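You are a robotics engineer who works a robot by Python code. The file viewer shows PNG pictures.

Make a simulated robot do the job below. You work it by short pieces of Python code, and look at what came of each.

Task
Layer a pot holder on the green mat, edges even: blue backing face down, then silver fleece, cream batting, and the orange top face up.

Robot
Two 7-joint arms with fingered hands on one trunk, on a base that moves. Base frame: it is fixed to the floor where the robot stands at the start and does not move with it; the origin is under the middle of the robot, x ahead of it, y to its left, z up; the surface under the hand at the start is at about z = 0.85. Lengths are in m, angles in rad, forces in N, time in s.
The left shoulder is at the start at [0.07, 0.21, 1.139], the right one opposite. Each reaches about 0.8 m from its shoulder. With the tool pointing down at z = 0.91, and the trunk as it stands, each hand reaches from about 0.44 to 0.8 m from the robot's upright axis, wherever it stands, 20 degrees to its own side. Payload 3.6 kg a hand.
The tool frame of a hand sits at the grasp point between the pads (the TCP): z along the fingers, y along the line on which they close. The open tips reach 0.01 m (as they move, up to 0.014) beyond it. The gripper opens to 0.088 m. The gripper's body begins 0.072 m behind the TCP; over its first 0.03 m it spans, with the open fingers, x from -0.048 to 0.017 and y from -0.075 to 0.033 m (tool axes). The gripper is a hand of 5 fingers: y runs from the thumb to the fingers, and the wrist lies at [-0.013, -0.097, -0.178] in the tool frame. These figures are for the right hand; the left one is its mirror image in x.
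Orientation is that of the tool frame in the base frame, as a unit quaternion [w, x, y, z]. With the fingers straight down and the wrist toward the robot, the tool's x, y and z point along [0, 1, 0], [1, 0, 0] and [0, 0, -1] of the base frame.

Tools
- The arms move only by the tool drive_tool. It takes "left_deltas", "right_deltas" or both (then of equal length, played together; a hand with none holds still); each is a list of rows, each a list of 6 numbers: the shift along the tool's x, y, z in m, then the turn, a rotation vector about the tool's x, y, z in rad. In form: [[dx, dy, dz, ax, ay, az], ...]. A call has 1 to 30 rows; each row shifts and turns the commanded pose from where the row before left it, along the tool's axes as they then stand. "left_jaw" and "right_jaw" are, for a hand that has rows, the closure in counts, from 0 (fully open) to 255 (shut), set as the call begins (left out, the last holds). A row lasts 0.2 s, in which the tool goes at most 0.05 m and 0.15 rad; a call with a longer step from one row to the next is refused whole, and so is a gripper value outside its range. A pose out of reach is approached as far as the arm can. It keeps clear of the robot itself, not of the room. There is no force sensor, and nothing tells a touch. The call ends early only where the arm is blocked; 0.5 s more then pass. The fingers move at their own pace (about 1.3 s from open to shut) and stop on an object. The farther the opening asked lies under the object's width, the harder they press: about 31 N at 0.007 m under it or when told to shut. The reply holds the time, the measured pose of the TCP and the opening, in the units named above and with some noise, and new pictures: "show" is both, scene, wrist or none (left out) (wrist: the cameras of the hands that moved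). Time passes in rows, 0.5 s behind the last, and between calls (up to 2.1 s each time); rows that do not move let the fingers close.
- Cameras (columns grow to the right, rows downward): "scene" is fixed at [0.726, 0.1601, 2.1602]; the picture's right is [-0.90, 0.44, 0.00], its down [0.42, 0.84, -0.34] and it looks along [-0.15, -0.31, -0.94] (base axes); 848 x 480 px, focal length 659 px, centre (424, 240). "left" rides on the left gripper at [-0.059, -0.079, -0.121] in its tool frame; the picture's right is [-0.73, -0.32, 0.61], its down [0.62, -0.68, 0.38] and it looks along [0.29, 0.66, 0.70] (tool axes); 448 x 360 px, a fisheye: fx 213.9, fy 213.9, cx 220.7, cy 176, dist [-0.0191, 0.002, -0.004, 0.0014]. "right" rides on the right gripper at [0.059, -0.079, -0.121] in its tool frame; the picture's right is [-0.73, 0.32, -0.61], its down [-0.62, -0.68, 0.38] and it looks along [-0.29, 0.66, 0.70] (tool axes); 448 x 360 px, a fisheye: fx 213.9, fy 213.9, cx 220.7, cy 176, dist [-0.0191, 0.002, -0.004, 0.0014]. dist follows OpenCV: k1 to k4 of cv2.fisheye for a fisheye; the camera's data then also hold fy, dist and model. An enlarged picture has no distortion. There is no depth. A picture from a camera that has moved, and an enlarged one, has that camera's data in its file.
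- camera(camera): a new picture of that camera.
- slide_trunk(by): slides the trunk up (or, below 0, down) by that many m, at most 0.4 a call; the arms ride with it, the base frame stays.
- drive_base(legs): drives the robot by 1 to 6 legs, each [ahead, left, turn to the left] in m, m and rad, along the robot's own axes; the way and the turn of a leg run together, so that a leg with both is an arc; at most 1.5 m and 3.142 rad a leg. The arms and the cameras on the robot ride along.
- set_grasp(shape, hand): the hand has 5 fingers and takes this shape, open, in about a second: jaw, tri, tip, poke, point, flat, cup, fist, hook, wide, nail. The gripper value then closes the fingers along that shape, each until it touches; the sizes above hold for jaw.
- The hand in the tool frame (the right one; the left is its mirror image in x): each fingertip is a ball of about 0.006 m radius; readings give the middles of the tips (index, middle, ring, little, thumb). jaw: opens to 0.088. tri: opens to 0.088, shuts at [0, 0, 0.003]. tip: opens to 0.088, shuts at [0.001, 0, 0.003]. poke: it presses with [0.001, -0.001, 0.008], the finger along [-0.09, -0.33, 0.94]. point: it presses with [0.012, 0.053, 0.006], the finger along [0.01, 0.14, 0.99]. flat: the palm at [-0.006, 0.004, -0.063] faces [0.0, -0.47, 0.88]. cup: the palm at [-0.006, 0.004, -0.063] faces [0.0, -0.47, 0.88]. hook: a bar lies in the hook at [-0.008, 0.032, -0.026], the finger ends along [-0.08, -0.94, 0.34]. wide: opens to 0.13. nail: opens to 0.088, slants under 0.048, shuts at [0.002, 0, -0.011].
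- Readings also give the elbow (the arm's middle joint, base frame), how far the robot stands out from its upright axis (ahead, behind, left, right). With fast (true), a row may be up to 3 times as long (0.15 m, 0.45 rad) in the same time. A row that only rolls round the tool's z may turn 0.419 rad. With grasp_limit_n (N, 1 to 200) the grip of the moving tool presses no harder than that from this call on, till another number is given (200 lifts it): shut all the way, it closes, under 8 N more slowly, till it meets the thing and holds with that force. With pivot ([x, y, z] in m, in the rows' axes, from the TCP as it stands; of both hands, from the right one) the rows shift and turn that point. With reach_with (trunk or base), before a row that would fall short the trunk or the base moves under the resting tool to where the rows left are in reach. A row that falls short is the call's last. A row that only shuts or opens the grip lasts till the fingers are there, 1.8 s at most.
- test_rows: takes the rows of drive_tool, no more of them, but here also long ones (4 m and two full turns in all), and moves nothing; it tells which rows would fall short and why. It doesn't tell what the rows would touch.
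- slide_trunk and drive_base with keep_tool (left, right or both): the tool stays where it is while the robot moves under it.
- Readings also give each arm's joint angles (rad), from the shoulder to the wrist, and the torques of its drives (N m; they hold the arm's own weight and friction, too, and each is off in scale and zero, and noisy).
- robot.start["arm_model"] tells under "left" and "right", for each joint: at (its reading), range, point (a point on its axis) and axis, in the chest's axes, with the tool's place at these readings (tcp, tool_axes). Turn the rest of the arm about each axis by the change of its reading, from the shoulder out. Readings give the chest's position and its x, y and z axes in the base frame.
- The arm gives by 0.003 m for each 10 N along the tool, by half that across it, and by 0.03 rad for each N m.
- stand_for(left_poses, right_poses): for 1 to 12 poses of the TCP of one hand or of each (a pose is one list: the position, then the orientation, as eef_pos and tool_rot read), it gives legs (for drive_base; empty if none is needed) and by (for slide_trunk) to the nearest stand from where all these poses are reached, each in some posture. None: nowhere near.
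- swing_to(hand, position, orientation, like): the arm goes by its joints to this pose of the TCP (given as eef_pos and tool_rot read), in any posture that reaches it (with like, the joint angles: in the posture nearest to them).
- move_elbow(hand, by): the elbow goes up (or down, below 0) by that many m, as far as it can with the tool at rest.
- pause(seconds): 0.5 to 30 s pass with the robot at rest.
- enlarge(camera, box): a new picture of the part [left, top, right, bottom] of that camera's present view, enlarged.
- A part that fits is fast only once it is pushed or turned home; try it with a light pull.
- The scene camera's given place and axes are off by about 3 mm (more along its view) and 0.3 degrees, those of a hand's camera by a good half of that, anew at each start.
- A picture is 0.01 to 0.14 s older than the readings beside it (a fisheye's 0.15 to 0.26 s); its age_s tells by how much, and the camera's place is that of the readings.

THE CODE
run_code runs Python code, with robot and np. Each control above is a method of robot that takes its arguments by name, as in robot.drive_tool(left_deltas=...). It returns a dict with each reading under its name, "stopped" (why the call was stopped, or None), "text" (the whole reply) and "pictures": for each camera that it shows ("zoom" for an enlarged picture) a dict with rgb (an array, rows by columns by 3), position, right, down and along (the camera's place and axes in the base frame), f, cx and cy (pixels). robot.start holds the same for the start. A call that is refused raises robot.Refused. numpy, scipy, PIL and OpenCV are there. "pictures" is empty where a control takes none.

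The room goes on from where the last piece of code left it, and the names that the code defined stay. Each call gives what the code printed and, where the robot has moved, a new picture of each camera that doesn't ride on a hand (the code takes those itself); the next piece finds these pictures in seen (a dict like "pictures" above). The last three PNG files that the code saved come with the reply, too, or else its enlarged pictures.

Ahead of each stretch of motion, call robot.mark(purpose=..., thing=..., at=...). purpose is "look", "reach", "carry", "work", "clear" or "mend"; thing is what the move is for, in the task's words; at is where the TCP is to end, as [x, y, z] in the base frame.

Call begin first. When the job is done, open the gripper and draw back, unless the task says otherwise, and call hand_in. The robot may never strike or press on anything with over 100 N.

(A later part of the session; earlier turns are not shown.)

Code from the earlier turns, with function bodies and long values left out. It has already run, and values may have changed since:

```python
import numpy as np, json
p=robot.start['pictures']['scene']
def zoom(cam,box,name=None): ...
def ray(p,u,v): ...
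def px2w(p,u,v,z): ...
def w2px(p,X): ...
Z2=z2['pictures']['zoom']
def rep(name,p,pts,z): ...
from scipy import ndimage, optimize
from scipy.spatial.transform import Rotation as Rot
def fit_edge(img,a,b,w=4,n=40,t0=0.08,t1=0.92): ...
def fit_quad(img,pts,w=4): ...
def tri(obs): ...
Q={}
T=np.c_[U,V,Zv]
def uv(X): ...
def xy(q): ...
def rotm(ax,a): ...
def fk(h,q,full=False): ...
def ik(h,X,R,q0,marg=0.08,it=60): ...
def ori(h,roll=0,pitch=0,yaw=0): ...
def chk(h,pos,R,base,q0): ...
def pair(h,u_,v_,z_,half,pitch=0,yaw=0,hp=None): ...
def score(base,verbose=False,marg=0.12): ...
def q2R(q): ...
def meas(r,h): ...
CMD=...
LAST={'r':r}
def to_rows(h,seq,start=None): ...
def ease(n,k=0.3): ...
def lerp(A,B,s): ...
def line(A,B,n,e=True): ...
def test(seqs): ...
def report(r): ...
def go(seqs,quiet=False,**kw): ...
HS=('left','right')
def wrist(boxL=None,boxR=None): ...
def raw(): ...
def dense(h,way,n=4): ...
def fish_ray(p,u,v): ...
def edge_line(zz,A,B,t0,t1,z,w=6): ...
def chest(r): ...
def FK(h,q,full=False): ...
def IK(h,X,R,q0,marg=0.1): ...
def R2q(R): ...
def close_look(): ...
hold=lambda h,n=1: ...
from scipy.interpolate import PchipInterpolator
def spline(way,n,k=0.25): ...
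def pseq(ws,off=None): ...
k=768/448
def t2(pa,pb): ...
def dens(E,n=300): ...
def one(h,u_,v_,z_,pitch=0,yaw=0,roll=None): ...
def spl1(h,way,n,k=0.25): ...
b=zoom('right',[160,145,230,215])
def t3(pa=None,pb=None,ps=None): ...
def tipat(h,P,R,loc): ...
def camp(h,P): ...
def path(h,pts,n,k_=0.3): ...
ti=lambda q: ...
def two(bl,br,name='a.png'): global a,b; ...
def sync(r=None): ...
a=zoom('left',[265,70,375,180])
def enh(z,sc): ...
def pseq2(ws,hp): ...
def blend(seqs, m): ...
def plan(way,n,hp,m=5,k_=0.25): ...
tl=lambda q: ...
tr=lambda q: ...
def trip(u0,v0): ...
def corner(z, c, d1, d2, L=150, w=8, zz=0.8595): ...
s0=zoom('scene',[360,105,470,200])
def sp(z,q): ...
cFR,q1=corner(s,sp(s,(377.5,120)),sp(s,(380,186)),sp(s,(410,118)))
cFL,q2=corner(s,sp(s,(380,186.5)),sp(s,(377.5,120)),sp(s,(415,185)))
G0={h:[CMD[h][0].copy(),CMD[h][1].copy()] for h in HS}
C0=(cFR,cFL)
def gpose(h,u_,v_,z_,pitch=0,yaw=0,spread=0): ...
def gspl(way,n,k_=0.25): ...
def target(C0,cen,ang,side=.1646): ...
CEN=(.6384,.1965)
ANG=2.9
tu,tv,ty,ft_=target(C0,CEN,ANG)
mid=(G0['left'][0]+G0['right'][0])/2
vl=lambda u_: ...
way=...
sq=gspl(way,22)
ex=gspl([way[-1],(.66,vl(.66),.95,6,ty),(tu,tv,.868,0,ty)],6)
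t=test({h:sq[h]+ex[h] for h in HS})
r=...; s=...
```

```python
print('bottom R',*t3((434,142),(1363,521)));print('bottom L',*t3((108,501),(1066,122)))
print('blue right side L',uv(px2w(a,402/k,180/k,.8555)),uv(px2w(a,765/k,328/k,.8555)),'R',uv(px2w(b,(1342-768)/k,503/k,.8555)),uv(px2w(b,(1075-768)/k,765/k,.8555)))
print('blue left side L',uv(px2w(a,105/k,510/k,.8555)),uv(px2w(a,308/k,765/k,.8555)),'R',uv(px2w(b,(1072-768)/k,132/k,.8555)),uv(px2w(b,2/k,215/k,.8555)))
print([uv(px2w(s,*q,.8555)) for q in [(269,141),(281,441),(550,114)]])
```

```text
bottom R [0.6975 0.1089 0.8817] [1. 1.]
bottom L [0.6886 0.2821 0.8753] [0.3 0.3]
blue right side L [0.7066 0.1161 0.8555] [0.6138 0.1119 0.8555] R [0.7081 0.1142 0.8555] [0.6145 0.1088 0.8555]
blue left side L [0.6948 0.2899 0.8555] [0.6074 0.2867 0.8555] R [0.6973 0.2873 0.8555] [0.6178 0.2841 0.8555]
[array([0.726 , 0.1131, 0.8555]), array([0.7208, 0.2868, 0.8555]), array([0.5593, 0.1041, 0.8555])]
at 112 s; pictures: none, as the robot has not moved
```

```python
MZ=.8545
MC=np.array([px2w(Z2,*q,MZ) for q in Q['mat'][1]]);MCu=uv(MC)
mc=MCu.mean(0);ex_=(MCu[0]-MCu[1]+MCu[3]-MCu[2]);ex_/=np.linalg.norm(ex_);ey_=np.array([-ex_[1],ex_[0],0]);print(mc,np.degrees(np.arctan2(ex_[1],ex_[0])),np.linalg.norm(MCu[0]-MCu[1]))
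g=np.arange(-6,7)*.02;tt=np.arange(-.118,.119,.004)
GRID=np.array([mc+ex_*x+ey_*y for x in g for y in tt]+[mc+ex_*y+ey_*x for x in g for y in tt])@T.T
def adj(z,x):
    Rr=Rot.from_rotvec(x[:3]).as_matrix();o=dict(z)
    for kx in ('right','down','along'): o[kx]=Rr@z[kx]
    o['position']=z['position']+x[3:];return o
def projN(z,X):
    d=X-z['position'];zz=d@z['along'];return np.c_[z['cx']+z['f']*(d@z['right'])/zz,z['cy']+z['f']*(d@z['down'])/zz],zz
def lineimg(z,sig):
    im=z['rgb'].astype(float);gm=(im[...,1]>im[...,0]*1.25)&(im[...,1]>im[...,2]*1.15)
    m=ndimage.binary_erosion(ndimage.binary_closing(gm,iterations=4),iterations=2)
    rr=im[...,0]/(ndimage.gaussian_filter(im[...,1],6)+5);L=(rr-ndimage.median_filter(rr,9)).clip(0,.5)*m
    return ndimage.gaussian_filter(L,sig),m
def register(zs_,prior_t=.002,prior_r=.004):
    x=np.zeros(6)
    for sig in (3,1.2):
        D=[]
        for z in zs_:
            L,m=lineimg(z,sig);q,zz=projN(adj(z,x),GRID);ok=(zz>.02)&(q[:,0]>2)&(q[:,1]>2)&(q[:,0]<L.shape[1]-3)&(q[:,1]<L.shape[0]-3)
            ok[ok]=m[q[ok,1].astype(int),q[ok,0].astype(int)];D.append((z,L,GRID[ok]))
        n=sum(len(d[2]) for d in D);sc=np.r_[[prior_r]*3,[prior_t]*3]
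        def f(y):
            return -sum(ndimage.map_coordinates(L,projN(adj(z,y*sc),G)[0][:,::-1].T,order=1).sum() for z,L,G in D)/n
        f0=abs(f(x/sc));x=optimize.minimize(lambda y:f(y)/f0+.002*y@y,x/sc,method='Powell').x*sc
    return x,n
xs,n=register([Z2],.001,.001);print('scene',xs,n)
aw=zoom('left',[220,130,448,360]);bw=zoom('right',[0,120,220,360])
xl,n1=register([a,aw]);xr,n2=register([b,bw]);print(xl,n1,xr,n2)
ac,bc=adj(a,xl),adj(b,xr)
def t4(pa,pb):
    X,e=tri([(ac,np.array(pa)/k),(bc,(np.array(pb)-[768,0])/k)]);return uv(X),round(e[0]*1000,1)
R_,L_=t4((434,142),(1363,521)),t4((108,501),(1066,122));print(R_,L_,np.linalg.norm(R_[0]-L_[0]))
print('blue right side L',uv(px2w(ac,402/k,180/k,.8555)),'R',uv(px2w(bc,(1342-768)/k,503/k,.8555)))
print('blue left side L',uv(px2w(ac,105/k,510/k,.8555)),'R',uv(px2w(bc,(1072-768)/k,132/k,.8555)))
```

```text
[0.6622 0.2035 0.8545] 5.325744717600822 0.26106045459737337
scene [ 0.0006 -0.0003  0.0003 -0.      0.0001 -0.0005] 1471
[-0.002   0.0003 -0.0038  0.0001 -0.0019 -0.0009] 555 [-0.0009 -0.0017 -0.003  -0.      0.0002 -0.0003] 538
(array([0.6939, 0.1103, 0.8899]), np.float64(0.9)) (array([0.685 , 0.2769, 0.8855]), np.float64(0.2)) 0.16694647203434582
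blue right side L [0.7069 0.1136 0.8555] R [0.7084 0.1139 0.8555]
blue left side L [0.6957 0.2869 0.8555] R [0.6981 0.2871 0.8555]
at 112 s; pictures: 302_zoom.png, 303_zoom.png
```

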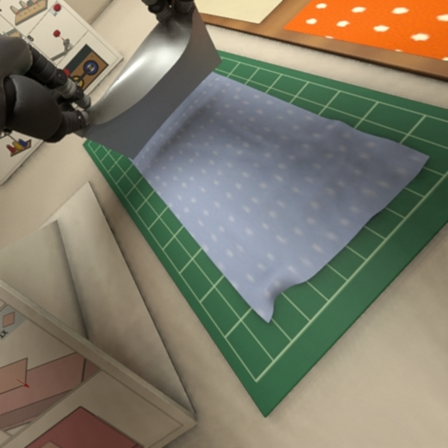

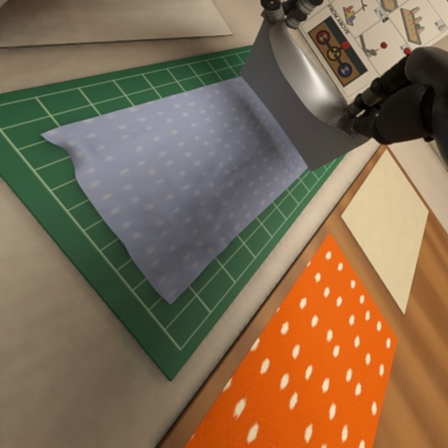

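```python
CAL={'left':(xl.copy(),T@meas(r,'left')[1]),'right':(xr.copy(),T@meas(r,'right')[1])}
def gpose(h,u_,v_,z_,pitch=0,yaw=0,tilt=0,spread=0):
    mid=(G0['left'][0]+G0['right'][0])/2;Rm=rotm([0,0,1],np.radians(yaw))@rotm([1,0,0],np.radians(tilt))@rotm([0,1,0],-np.radians(pitch))
    d=G0[h][0]-mid+np.array([0,spread*(1 if h=='left' else -1),0])
    return np.array([u_,v_,z_])+Rm@d,Rm@G0[h][1]
uf=.7206;z0=.8555
way=[(.69,vl(.69),1.025,10,ty,0),(.722,vl(.722)+.002,1.012,10,ty,1),(.727,vl(.727)+.0028,.999,10,ty,1.5),(.718,vl(.718)+.0028,.989,10,ty,1.5),(uf-.03,vl(uf-.03)+.0025,z0+.121,10,ty,1.3),(uf-.06,vl(uf-.06)+.002,z0+.097,9,ty,.8),(uf-.09,vl(uf-.09)+.0015,z0+.064,7,ty,.4)]
sa=gspl(way[:3],6);sb=gspl(way[2:],13)
sq={h:sa[h]+[sa[h][-1]]*2+sb[h] for h in HS}
robot.mark(purpose='carry',thing='silver fleece',at=xy(sq['right'][-1][0]).tolist())
r=go(sq);P=raw();s=zoom('scene',[335,290,455,410],'c.png')
```

```text
left pos [0.6299 0.2563 0.9208] err mm [0.7 0.2 0.6] rot err [-0.04  0.08  0.07] open 0.0001
    index [0.6286 0.248  0.9178] thumb [0.6196 0.258  0.917 ] loc [-0.0084  0.0002  0.0032] [-0.0005 -0.0108  0.0026]
    q [1.796, 1.302, -2.016, 2.117, 0.92, -0.757, 0.911] tq [11.15, -2.65, 7.09, -0.94, -0.13, 0.48, 0.06] el [0.3  0.48 1.15]
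right pos [0.6307 0.1418 0.921 ] err mm [-1.2 -1.4  2.2] rot err [ 0.35  0.31 -0.01] open 0.0
    index [0.6292 0.1507 0.9172] thumb [0.624  0.1387 0.9171] loc [0.0086 0.0019 0.0043] [-0.0001 -0.0078  0.003 ]
    q [1.548, 0.042, -1.717, 1.6, 0.801, -1.133, 1.361] tq [17.19, -0.5, 7.02, -0.28, -0.41, 0.02, -0.03] el [ 0.5  -0.21  1.13]
stopped None chest [ 0.1252 -0.0167  1.1412] t 117.0
at 117 s; pictures: scene, raw.png, c.png
```

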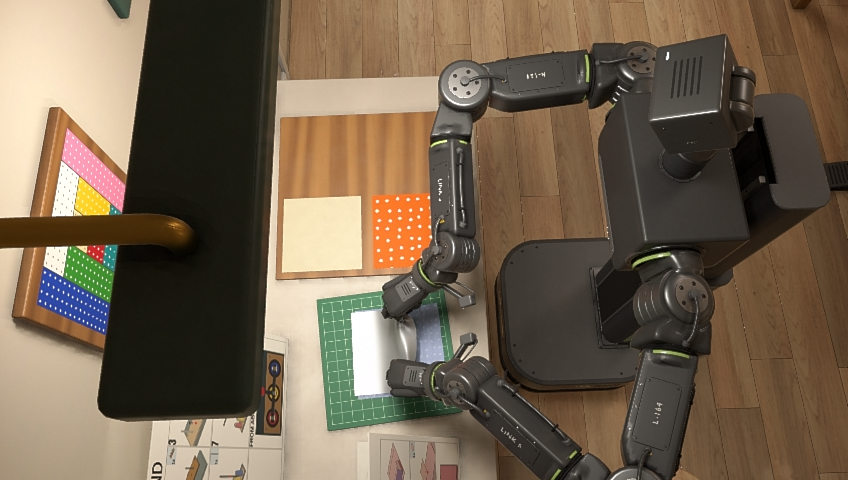

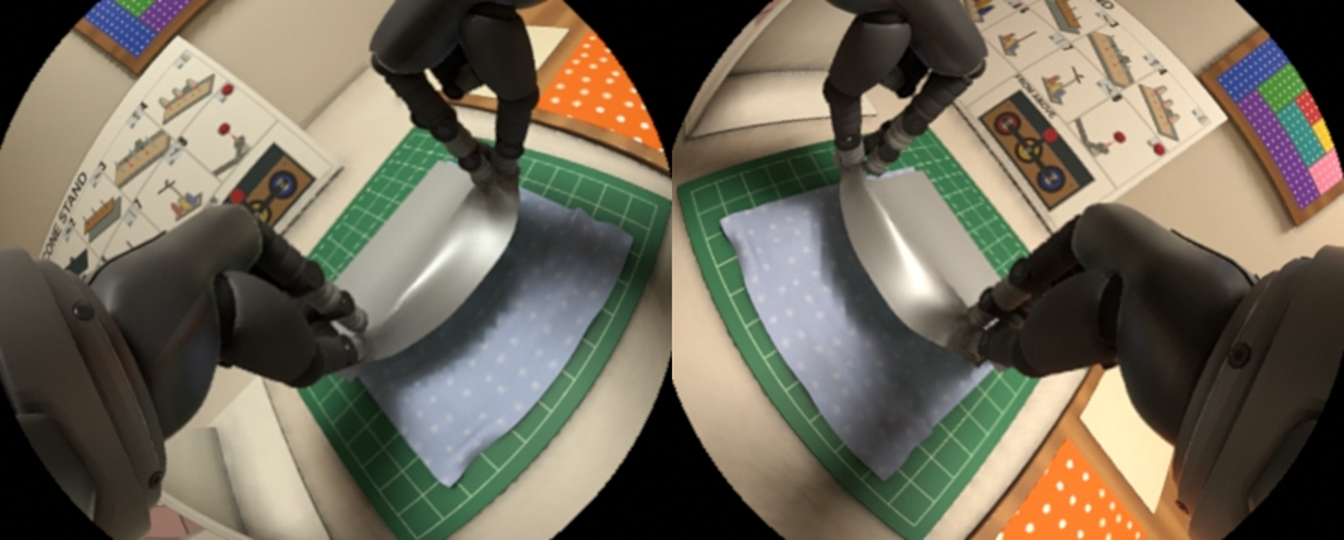

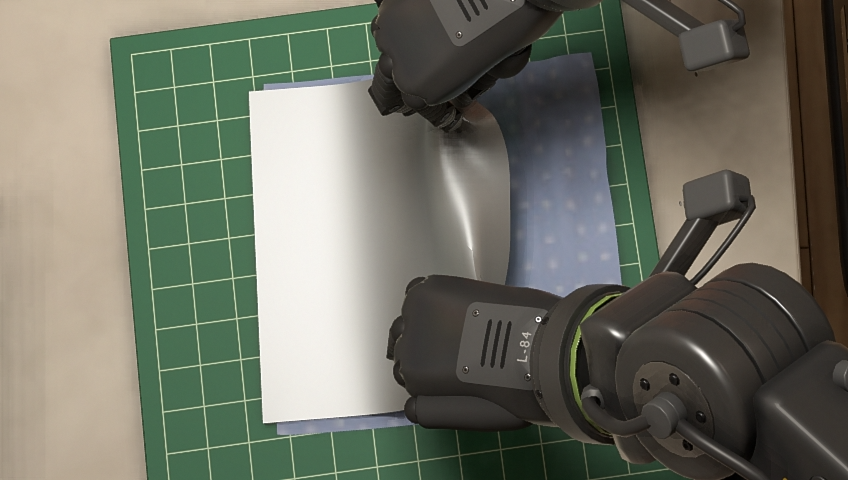

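```python
cR_,q1=corner(s,(249,92),(263,422),(365,83),w=3,zz=.858);cL_,q2=corner(s,(263,422),(249,92),(400,412),w=3,zz=.858)
print(cR_,cL_,(cR_+cL_)/2,np.degrees(np.arctan2(*(cL_-cR_)[1::-1]))-90)
print([uv(px2w(s,*q,.8555)) for q in [(263,85),(277,436),(591,53)]])
```

```text
[0.7334 0.1168 0.858 ] [0.7277 0.2813 0.858 ] [0.7305 0.1991 0.858 ] 1.9845664988395981
[array([0.7261, 0.1133, 0.8555]), array([0.7209, 0.2875, 0.8555]), array([0.5593, 0.1041, 0.8555])]
at 117 s; pictures: none, as the robot has not moved
```

```python
w0=way[-1]
way=[w0,(uf-.108,vl(uf-.108)+.0025,z0+.045,5,ty+.3,.2),(uf-.118,vl(uf-.118)+.0025,z0+.026,2,ty+.4,0),(tu+.001,tv+.0025,.873,0,ty+.4,0)]
sq=gspl(way,8)
r=go(sq);P=raw();s=zoom('scene',[335,290,455,410],'c.png')
def far_edge(zz,w=4):
    g0=[w2px(s,xy([*q,zz])) for q in EXP]
    cR_,q1=corner(s,g0[0],g0[1],g0[2],w=w,zz=zz);cL_,q2=corner(s,g0[1],g0[0],g0[3],w=w,zz=zz)
    print(cR_,cL_,(cR_+cL_)/2,np.degrees(np.arctan2(*(cL_-cR_)[1::-1]))-90,q1,q2)
EXP=[(.7245,.118),(.718,.2825),(.66,.115),(.655,.279)];far_edge(.858,3)
```

```text
left pos [0.599  0.2564 0.8735] err mm [0.6 0.9 0.2] rot err [-0.08  0.22  0.13] open 0.0001
    index [0.5975 0.248  0.8708] thumb [0.5883 0.258  0.871 ] loc [-0.0084  0.0002  0.0032] [-0.0005 -0.0108  0.0026]
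    q [1.791, 1.297, -2.124, 2.126, 0.944, -0.745, 0.93] tq [10.74, -2.19, 6.65, -0.62, -0.21, 0.42, 0.11] el [0.3  0.48 1.15]
right pos [0.6022 0.1405 0.875 ] err mm [ 0.2 -2.1  2.4] rot err [0.33 0.   0.01] open 0.0
    index [0.6001 0.1494 0.8714] thumb [0.5951 0.1373 0.872 ] loc [0.0086 0.0019 0.0043] [-0.0001 -0.0078  0.003 ]
    q [1.487, 0.035, -1.752, 1.606, 0.85, -1.112, 1.375] tq [16.7, -0.76, 6.55, -0.11, -0.51, -0.07, -0.02] el [ 0.5  -0.21  1.1 ]
stopped None chest [ 0.1239 -0.0167  1.138 ] t 119.1
[0.7251 0.1193 0.858 ] [0.7171 0.2838 0.858 ] [0.7211 0.2016 0.858 ] 2.7842207225535844 [264.5528  95.4311] [284.2667 427.2244]
at 119 s; pictures: scene, raw.png, c.png
```

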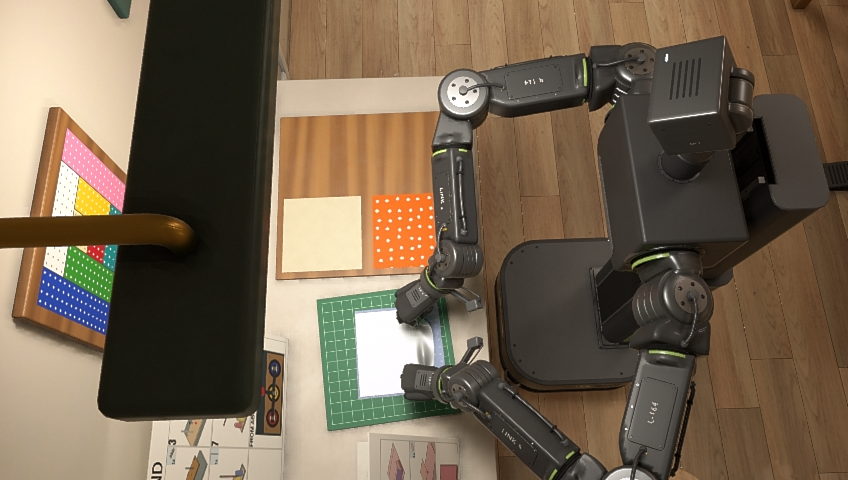

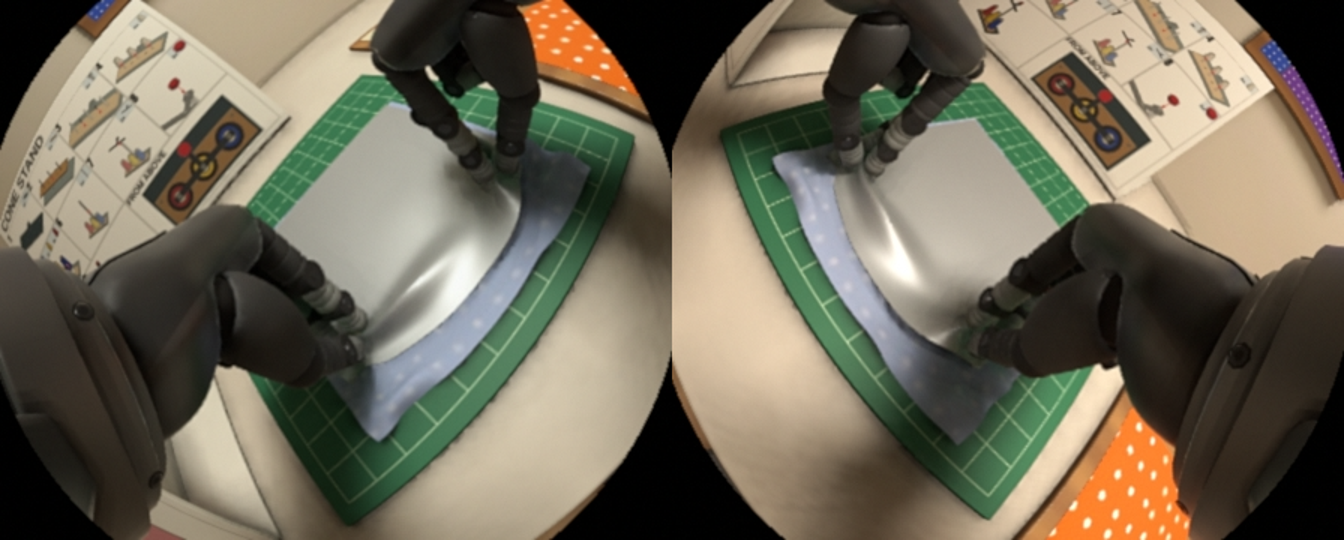

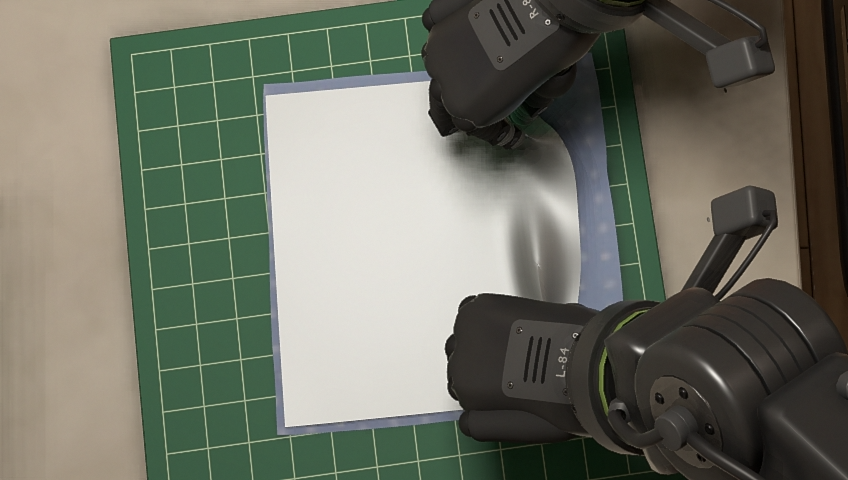

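```python
robot.mark(purpose='clear',thing='silver fleece',at=xy(CMD['right'][0]).tolist())
sq={h:[(CMD[h][0]-CMD[h][1][:,1]*d-[0,0,dz],CMD[h][1]) for d,dz in ((.003,.001),(.006,.0015),(.008,.0015))] for h in HS}
r=go(sq,left_jaw=160,right_jaw=160)
two([175,150,330,305],[118,150,273,305]);two([265,40,430,205],[30,55,190,215],'b.png');s=zoom('scene',[335,290,455,410],'c.png');far_edge(.858,3)
```

```text
left pos [0.5906 0.2565 0.8703] err mm [ 0.  -0.7 -1.6] rot err [-0.08  0.22  0.13] open 0.0314
    index [0.6113 0.2436 0.8664] thumb [0.5681 0.2609 0.8674] loc [-0.0082  0.0228  0.0043] [ 0.    -0.023  0.003]
    q [1.787, 1.321, -2.124, 2.152, 0.929, -0.752, 0.934] tq [11.4, -2.72, 6.51, -0.63, -0.11, 0.5, 0.06] el [0.29 0.48 1.15]
right pos [0.5944 0.1376 0.8722] err mm [-0.3 -1.6  1. ] rot err [ 0.18 -0.07  0.01] open 0.0337
    index [0.6116 0.1536 0.8695] thumb [0.5732 0.1285 0.8697] loc [0.0069 0.0224 0.0033] [ 0.0006 -0.023   0.0025]
    q [1.482, 0.047, -1.756, 1.646, 0.831, -1.129, 1.4] tq [16.86, -0.76, 7.0, 0.01, -0.38, 0.04, 0.01] el [ 0.5  -0.22  1.11]
stopped None chest [ 0.1237 -0.0166  1.138 ] t 120.3
[0.7256 0.119  0.858 ] [0.718  0.2838 0.858 ] [0.7218 0.2014 0.858 ] 2.628454148120639 [263.6462  94.7781] [282.4356 427.3397]
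at 120 s; pictures: scene, a.png, b.png, c.png
```

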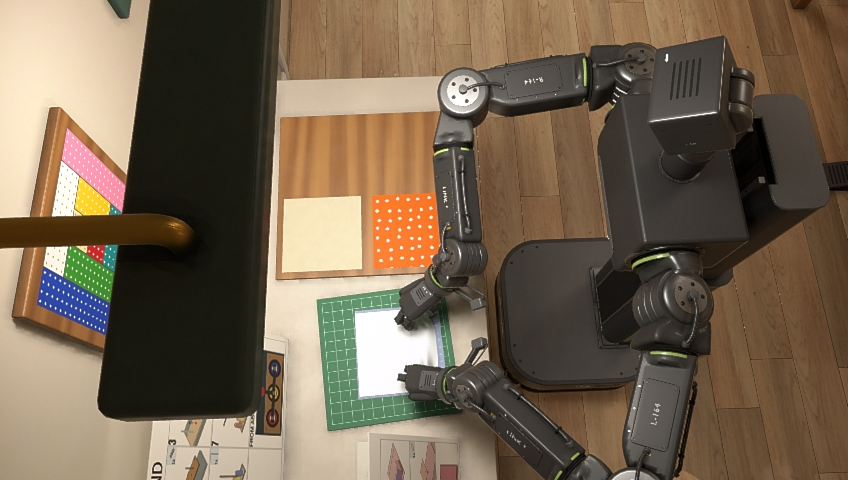

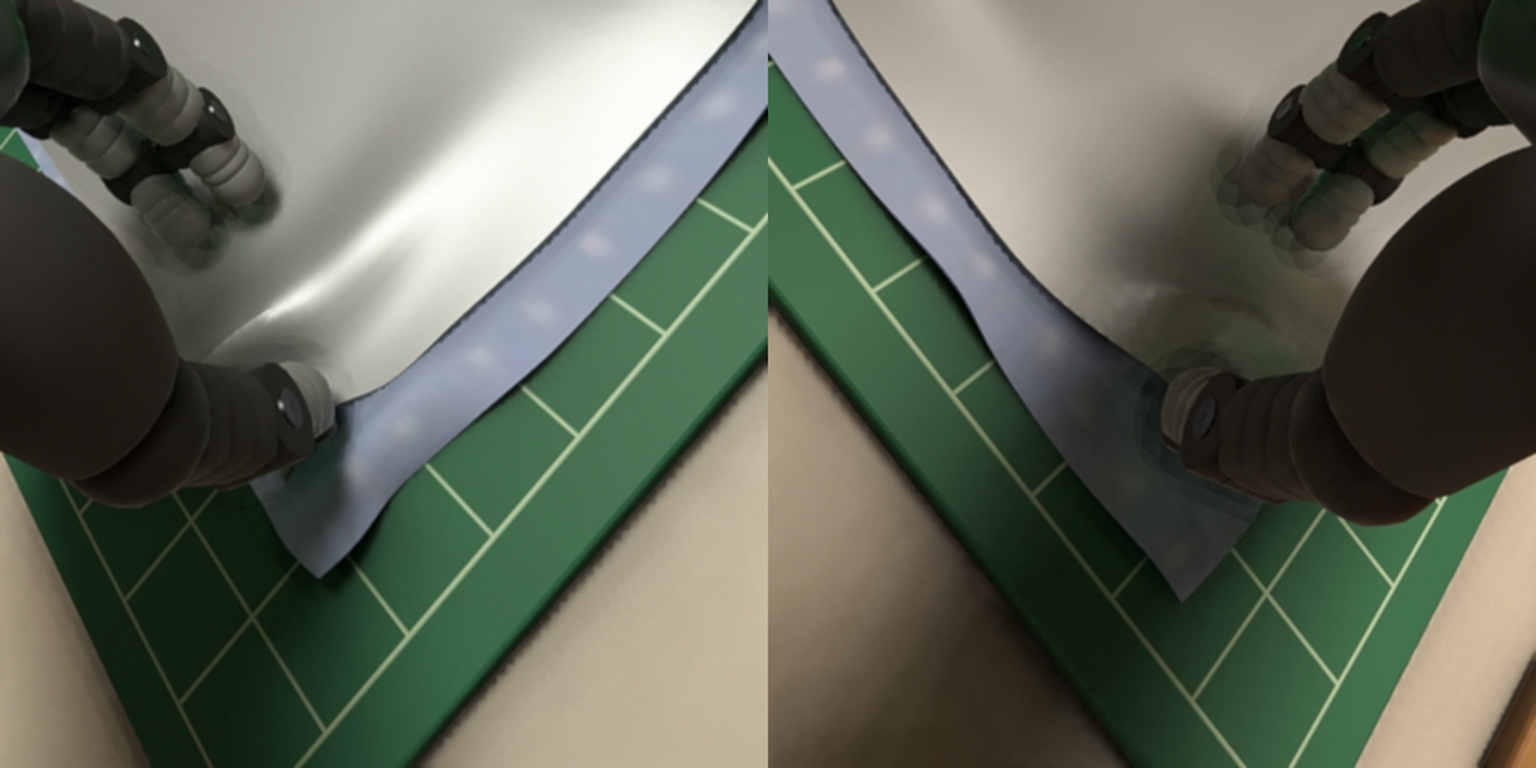

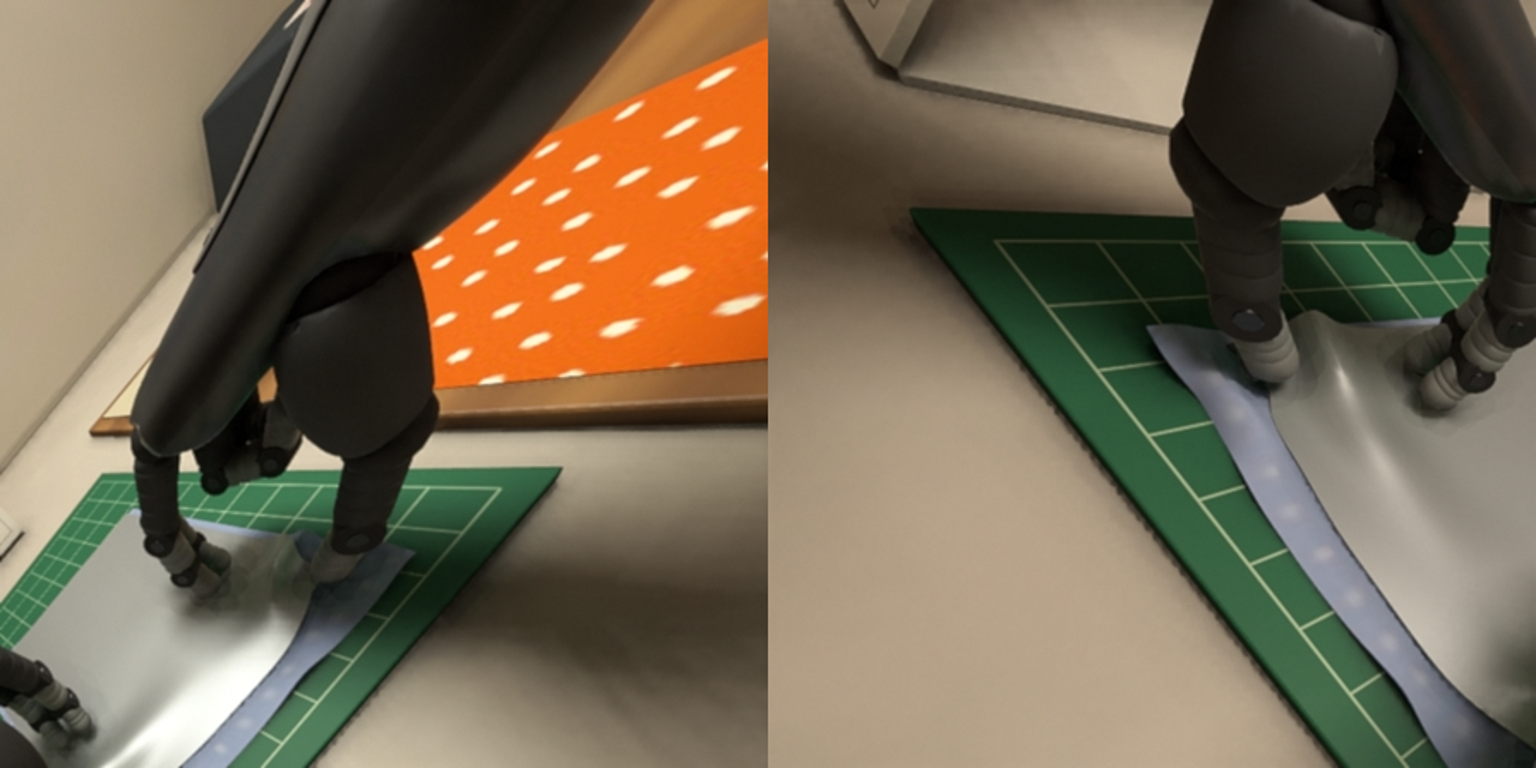

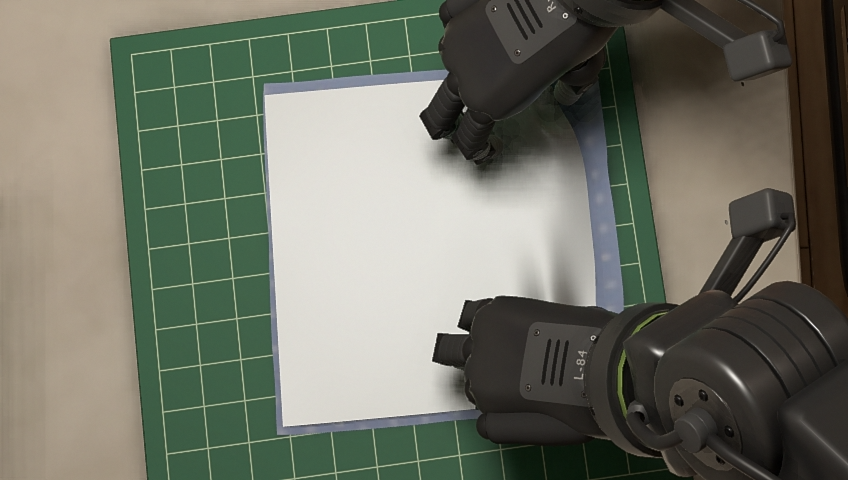

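```python
two([300,85,380,165],[100,85,175,160]);two([180,180,290,290],[158,180,268,290],'b.png')
```

```text
at 120 s; pictures: a.png, b.png
```

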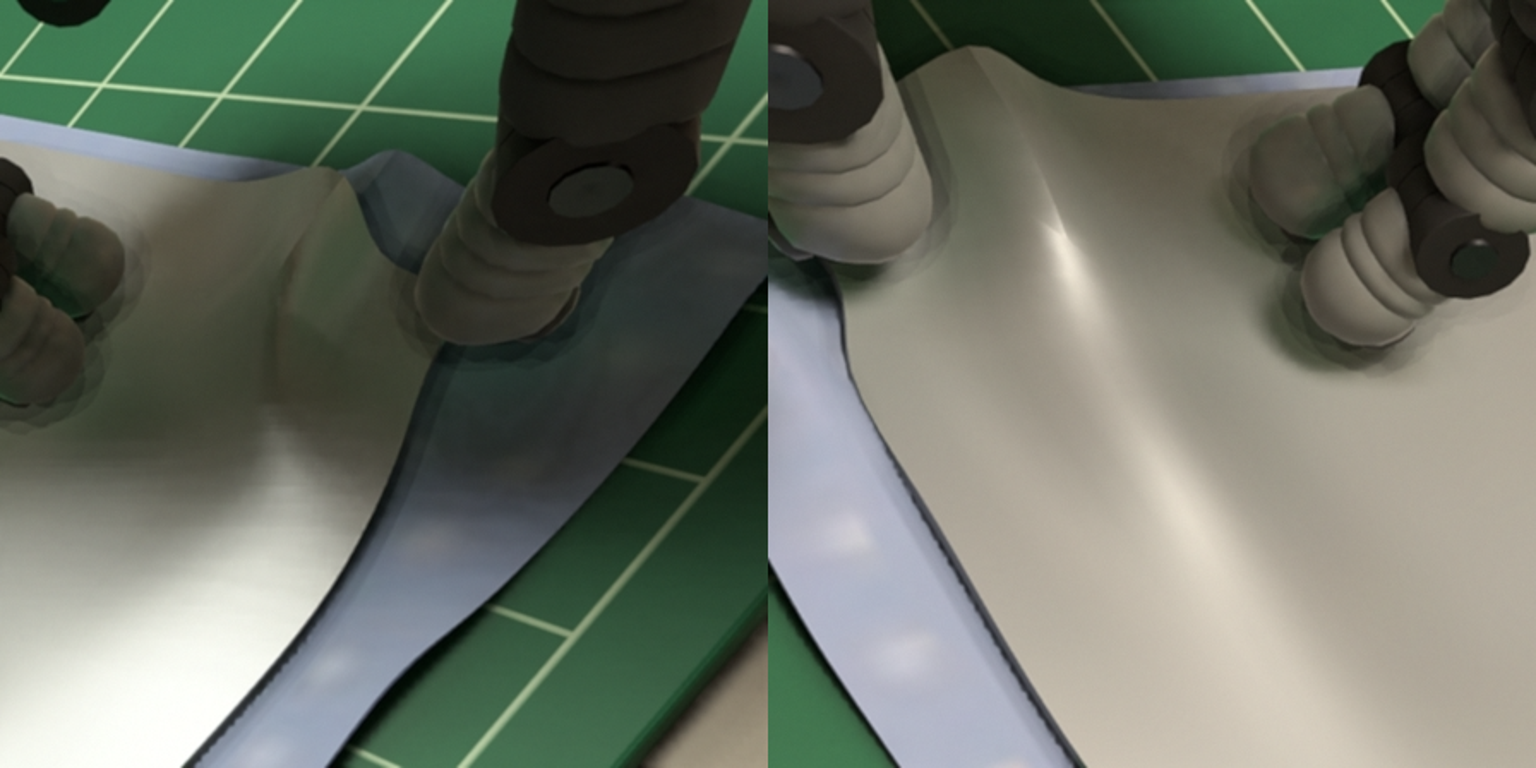

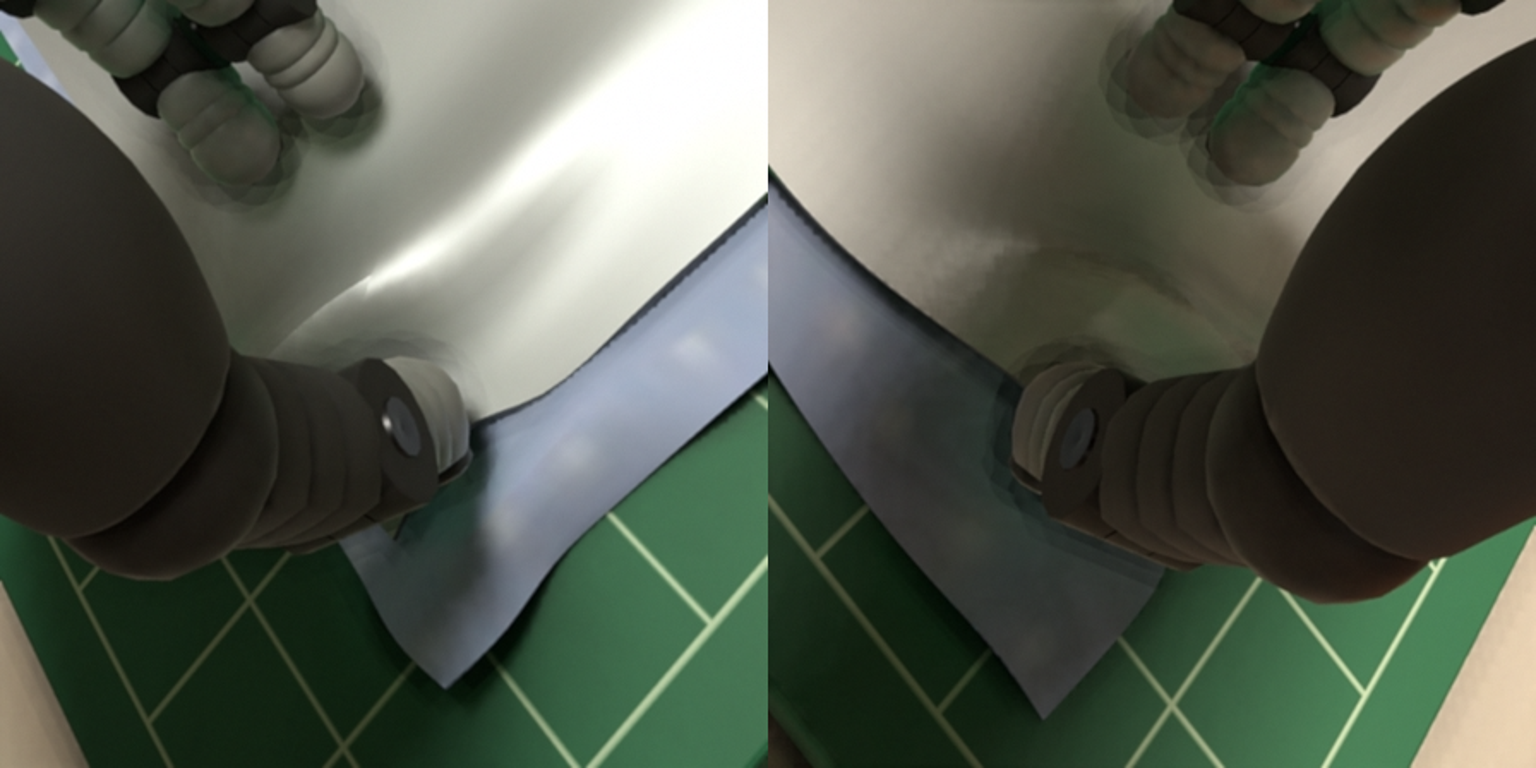

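```python
def cal(z,h):
    x,R0=CAL[h];Rn=T@meas(LAST['r'],h)[1];M=Rn@R0.T
    return adj(z,np.r_[M@x[:3],M@x[3:]])
def P2(z,h,q,zz): return uv(px2w(cal(z,h),(q[0]-(768 if h=='right' else 0))/k,q[1]/k,zz)).round(4)
print('own views')
print('L edge',[P2(a,'left',q,.858) for q in [(765,197),(545,398),(475,423),(397,540)]],'crest',[P2(a,'left',q,.868) for q in [(290,335),(370,285),(470,200)]])
print('L blue corner',P2(a,'left',(446,688),.860))
print('R edge',[P2(b,'right',q,.858) for q in [(770,170),(880,290),(1010,380)]],'crest',[P2(b,'right',q,.868) for q in [(1000,245),(1100,255),(1190,295)]])
print('R blue corner',P2(b,'right',(1043,720),.8555))
two([300,85,380,165],[100,85,175,160])
print('R from left cam: side edge',[P2(a,'left',q,.858) for q in [(5,142),(200,178),(385,258),(418,272)]],'near edge',[P2(a,'left',q,.858) for q in [(440,345),(390,490),(190,765)]],'crest',[P2(a,'left',q,.868) for q in [(335,172),(285,280),(272,400)]])
print('L from right cam: crest',[P2(b,'right',q,.868) for q in [(970,47),(1055,230),(1190,520)]])
```

```text
own views
L edge [array([0.5627, 0.2173, 0.858 ]), array([0.564 , 0.2499, 0.858 ]), array([0.5677, 0.258 , 0.858 ]), array([0.5644, 0.2735, 0.858 ])] crest [array([0.5869, 0.2672, 0.868 ]), array([0.5838, 0.2556, 0.868 ]), array([0.5822, 0.2401, 0.868 ])]
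L blue corner [0.5488 0.2768 0.86  ]
R edge [array([0.5622, 0.1693, 0.858 ]), array([0.5654, 0.1516, 0.858 ]), array([0.5726, 0.1347, 0.858 ])] crest [array([0.5752, 0.1482, 0.868 ]), array([0.5854, 0.1406, 0.868 ]), array([0.593 , 0.1303, 0.868 ])]
R blue corner [0.556  0.1044 0.8555]
R from left cam: side edge [array([0.6557, 0.1178, 0.858 ]), array([0.6212, 0.1162, 0.858 ]), array([0.5911, 0.1209, 0.858 ]), array([0.5865, 0.1215, 0.858 ])] near edge [array([0.5778, 0.1295, 0.858 ]), array([0.5698, 0.1474, 0.858 ]), array([0.5636, 0.1849, 0.858 ])] crest [array([0.598 , 0.1191, 0.868 ]), array([0.5924, 0.1339, 0.868 ]), array([0.5825, 0.1481, 0.868 ])]
L from right cam: crest [array([0.5845, 0.2767, 0.868 ]), array([0.5812, 0.2549, 0.868 ]), array([0.5763, 0.2224, 0.868 ])]
at 120 s; pictures: a.png
```

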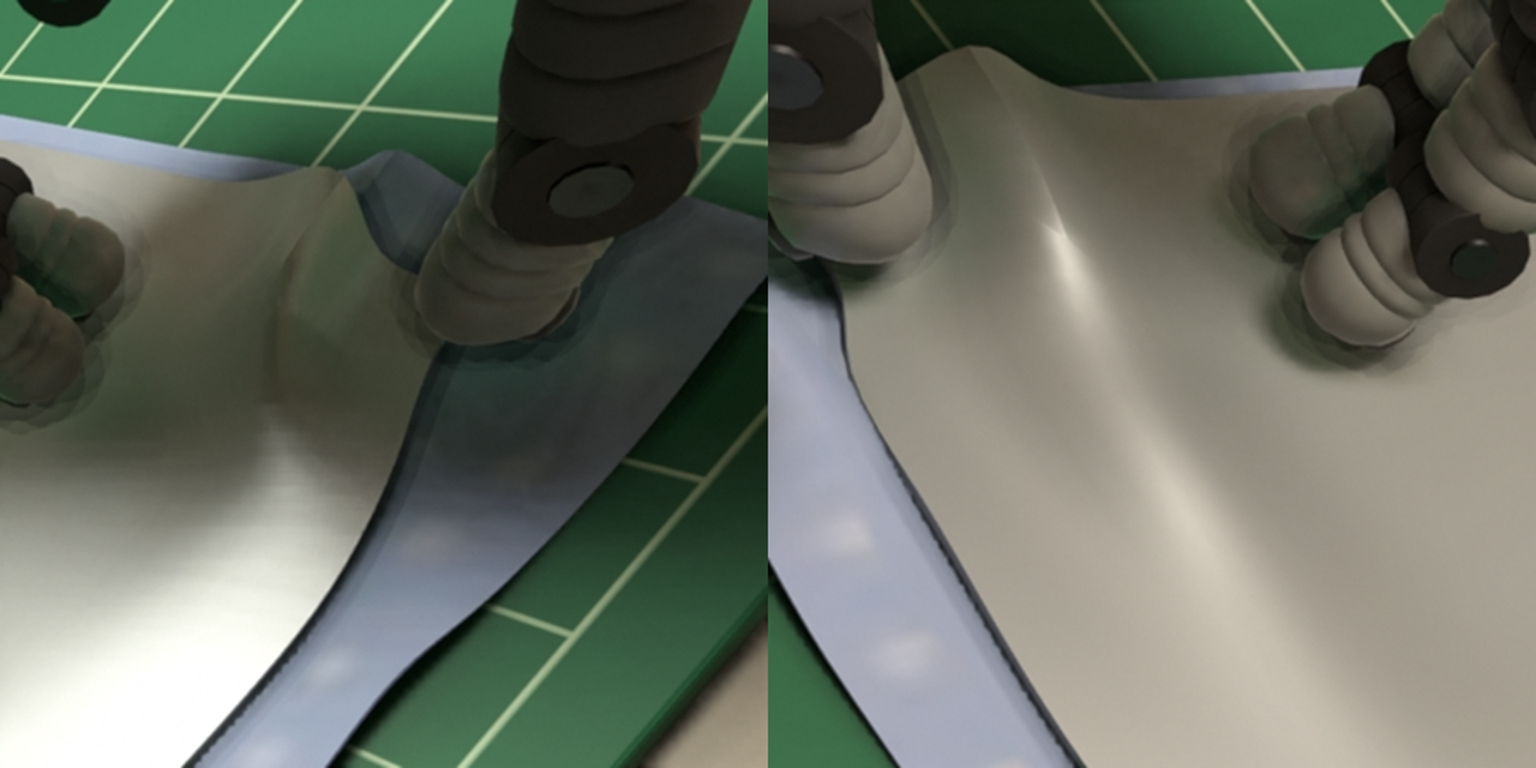

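```python
robot.mark(purpose='work',thing='silver fleece',at=xy([.589,.135,.866]).tolist())
def sh(h,dy=0,dz=0,dx=(0,0),base=None):
    X,R=base or CMD[h];y=R[:,1].copy();y[2]=0;y/=np.linalg.norm(y);return X+y*dy+np.array([dx[0],dx[1],dz]),R
def atz(P_,z): return np.array([P_[0][0],P_[0][1],z]),P_[1]
AL=sh('left',.003,0,(0,.003));AR=sh('right',.006,0,(0,-.002))
sq={'left':[atz(CMD['left'],.877),atz(AL,.878)],'right':[atz(CMD['right'],.877),atz(AR,.878)]}
r=go({h:sq[h][:1] for h in HS},quiet=True)
sq={'left':[atz(AL,z) for z in (.878,.875,.871,.868,.8668)],'right':[atz(AR,z) for z in (.878,.874,.869,.866,.8645)]}
r=go(sq,left_jaw=178,right_jaw=191)
two([300,85,380,165],[100,85,175,160]);two([180,180,290,290],[158,180,268,290],'b.png')
```

```text
left pos [0.594  0.2592 0.8668] err mm [ 0.4 -0.3  0. ] rot err [0.01 0.14 0.14] open 0.0255
    index [0.6111 0.249  0.8645] thumb [0.5741 0.2635 0.8637] loc [-0.0065  0.0188  0.0026] [ 0.0003 -0.0203  0.0031]
    q [1.775, 1.319, -2.119, 2.136, 0.927, -0.74, 0.925] tq [8.15, -2.94, 4.7, -0.5, 0.09, 0.35, 0.11] el [0.29 0.48 1.14]
right pos [0.599  0.1389 0.8685] err mm [-1.1 -0.9  4. ] rot err [ 0.18 -0.07  0.01] open 0.0198
    index [0.6095 0.153  0.8654] thumb [0.5853 0.1316 0.8664] loc [0.008  0.0155 0.0037] [-0.0009 -0.0155  0.002 ]
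    q [1.487, 0.04, -1.773, 1.62, 0.838, -1.103, 1.398] tq [15.65, -1.38, 5.77, 0.06, -0.2, 0.04, 0.01] el [ 0.5  -0.21  1.11]
stopped None chest [ 0.1237 -0.0166  1.1377] t 122.5
at 122 s; pictures: scene, a.png, b.png
```

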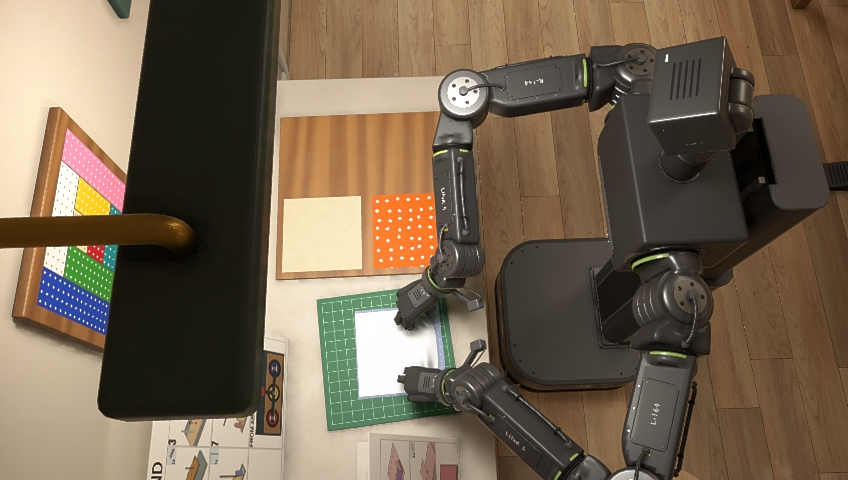

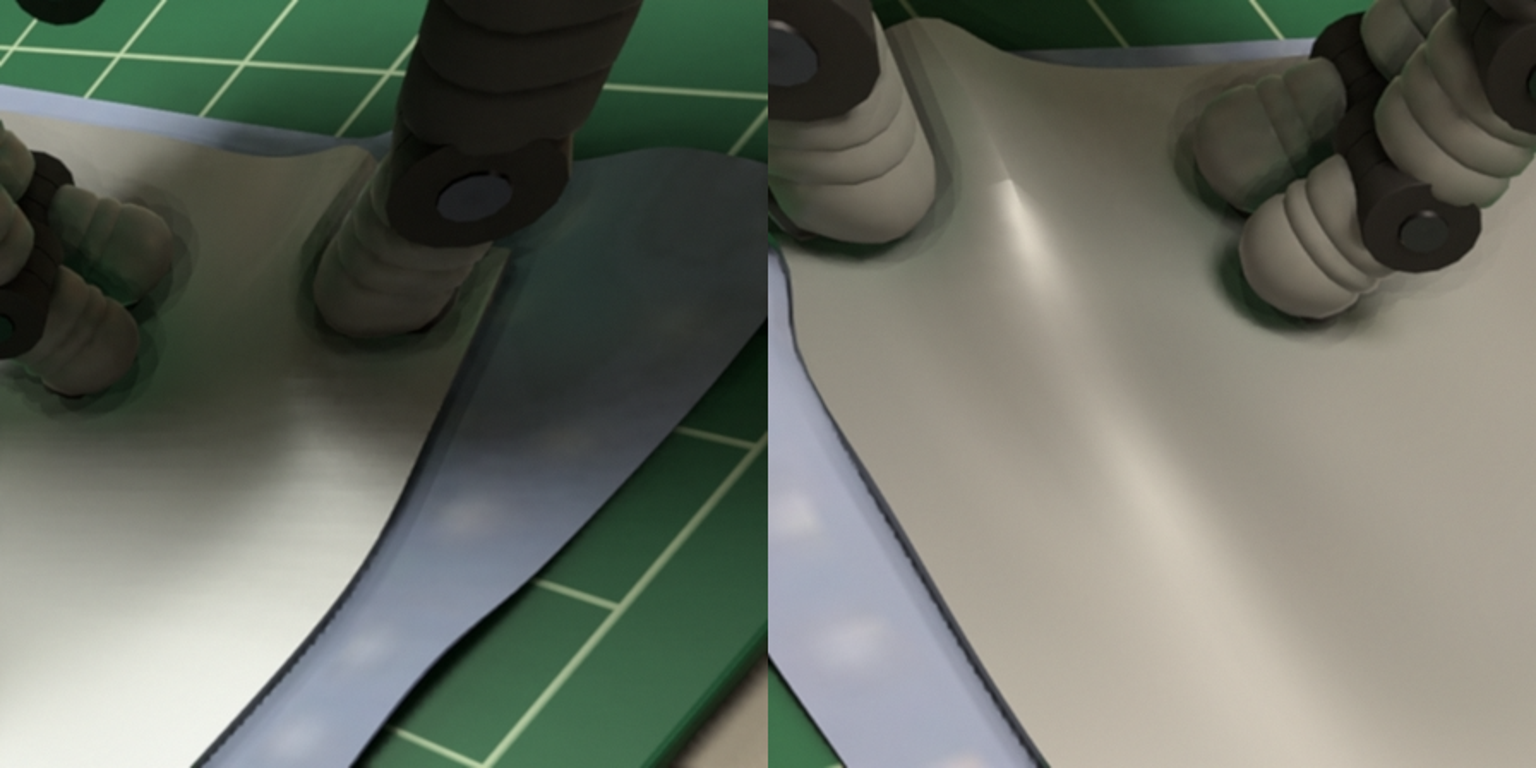

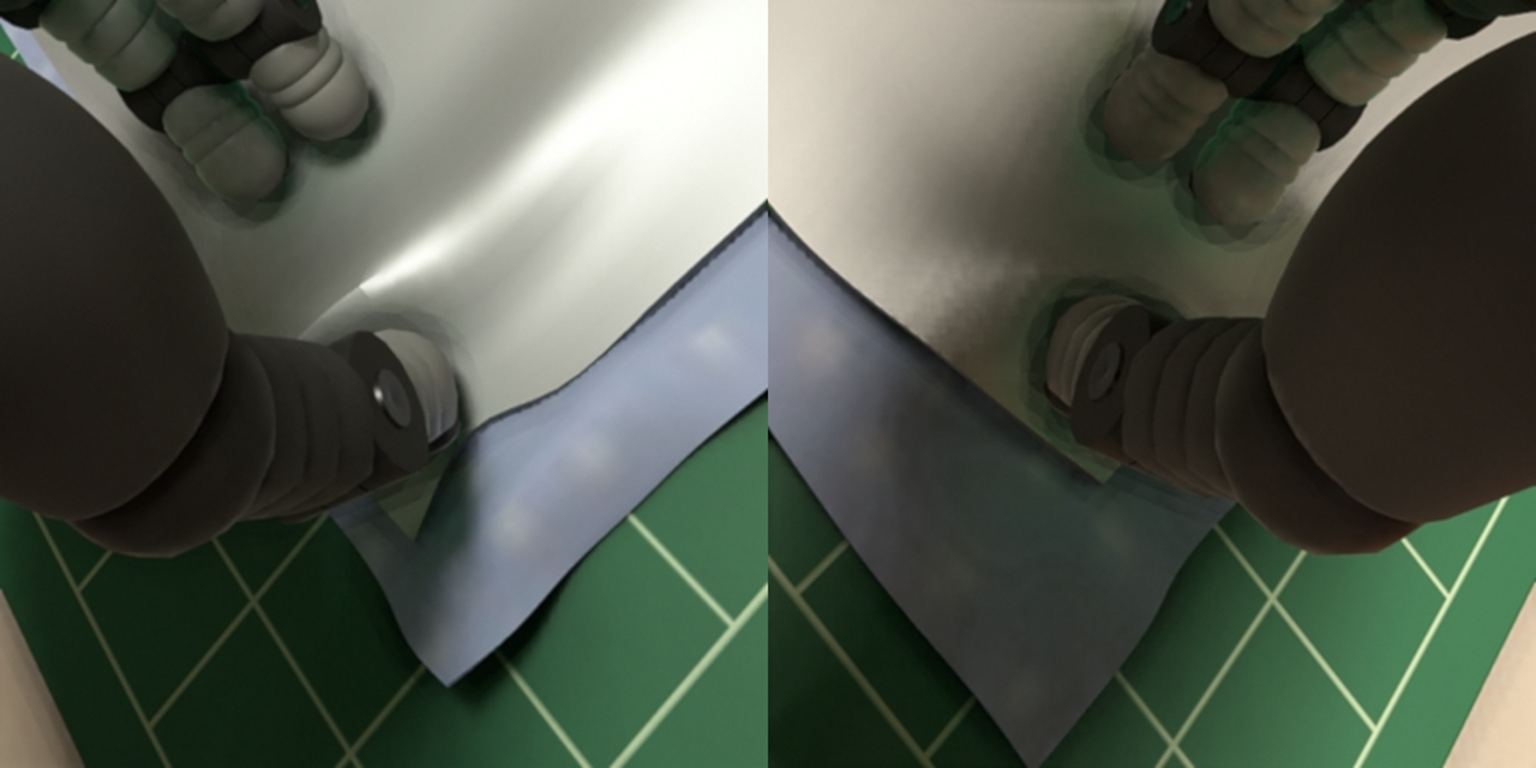

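```python
sq={'left':[sh('left',-.0065*w,-.0003) for w in (.7,1,1)],'right':[sh('right',-.011*w,-.0003) for w in (.7,1,1)]}
r=go(sq,left_jaw=139,right_jaw=135)
two([300,85,400,185],[85,85,175,175]);two([180,170,310,300],[138,170,268,300],'b.png');s=zoom('scene',[335,290,455,410],'c.png');far_edge(.858,3)
```

```text
left pos [0.5885 0.2604 0.867 ] err mm [ 1.3 -0.5  0.5] rot err [-0.07  0.06  0.14] open 0.0361
    index [0.6102 0.2482 0.8645] thumb [0.5708 0.263  0.8658] loc [-0.0074  0.0238  0.0029] [-0.001  -0.0178  0.0013]
    q [1.772, 1.339, -2.119, 2.154, 0.916, -0.744, 0.923] tq [8.35, -1.72, 4.8, 0.26, 0.12, 0.21, 0.1] el [0.29 0.48 1.14]
right pos [0.5901 0.134  0.8676] err mm [-0.  -1.1  3.4] rot err [ 0.35 -0.25 -0.  ] open 0.0448
    index [0.611  0.1531 0.8652] thumb [0.5648 0.1221 0.8661] loc [0.0081 0.027  0.0032] [-0.0001 -0.028   0.0013]
    q [1.485, 0.056, -1.775, 1.667, 0.817, -1.124, 1.426] tq [15.42, -0.04, 5.37, 0.14, -0.12, -0.17, 0.02] el [ 0.5  -0.22  1.1 ]
stopped None chest [ 0.1237 -0.0166  1.1376] t 123.8
[0.7249 0.1186 0.858 ] [0.7176 0.2814 0.858 ] [0.7213 0.2    0.858 ] 2.5684597726763343 [264.856   93.9394] [283.1058 422.2573]
at 124 s; pictures: scene, a.png, b.png, c.png
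```

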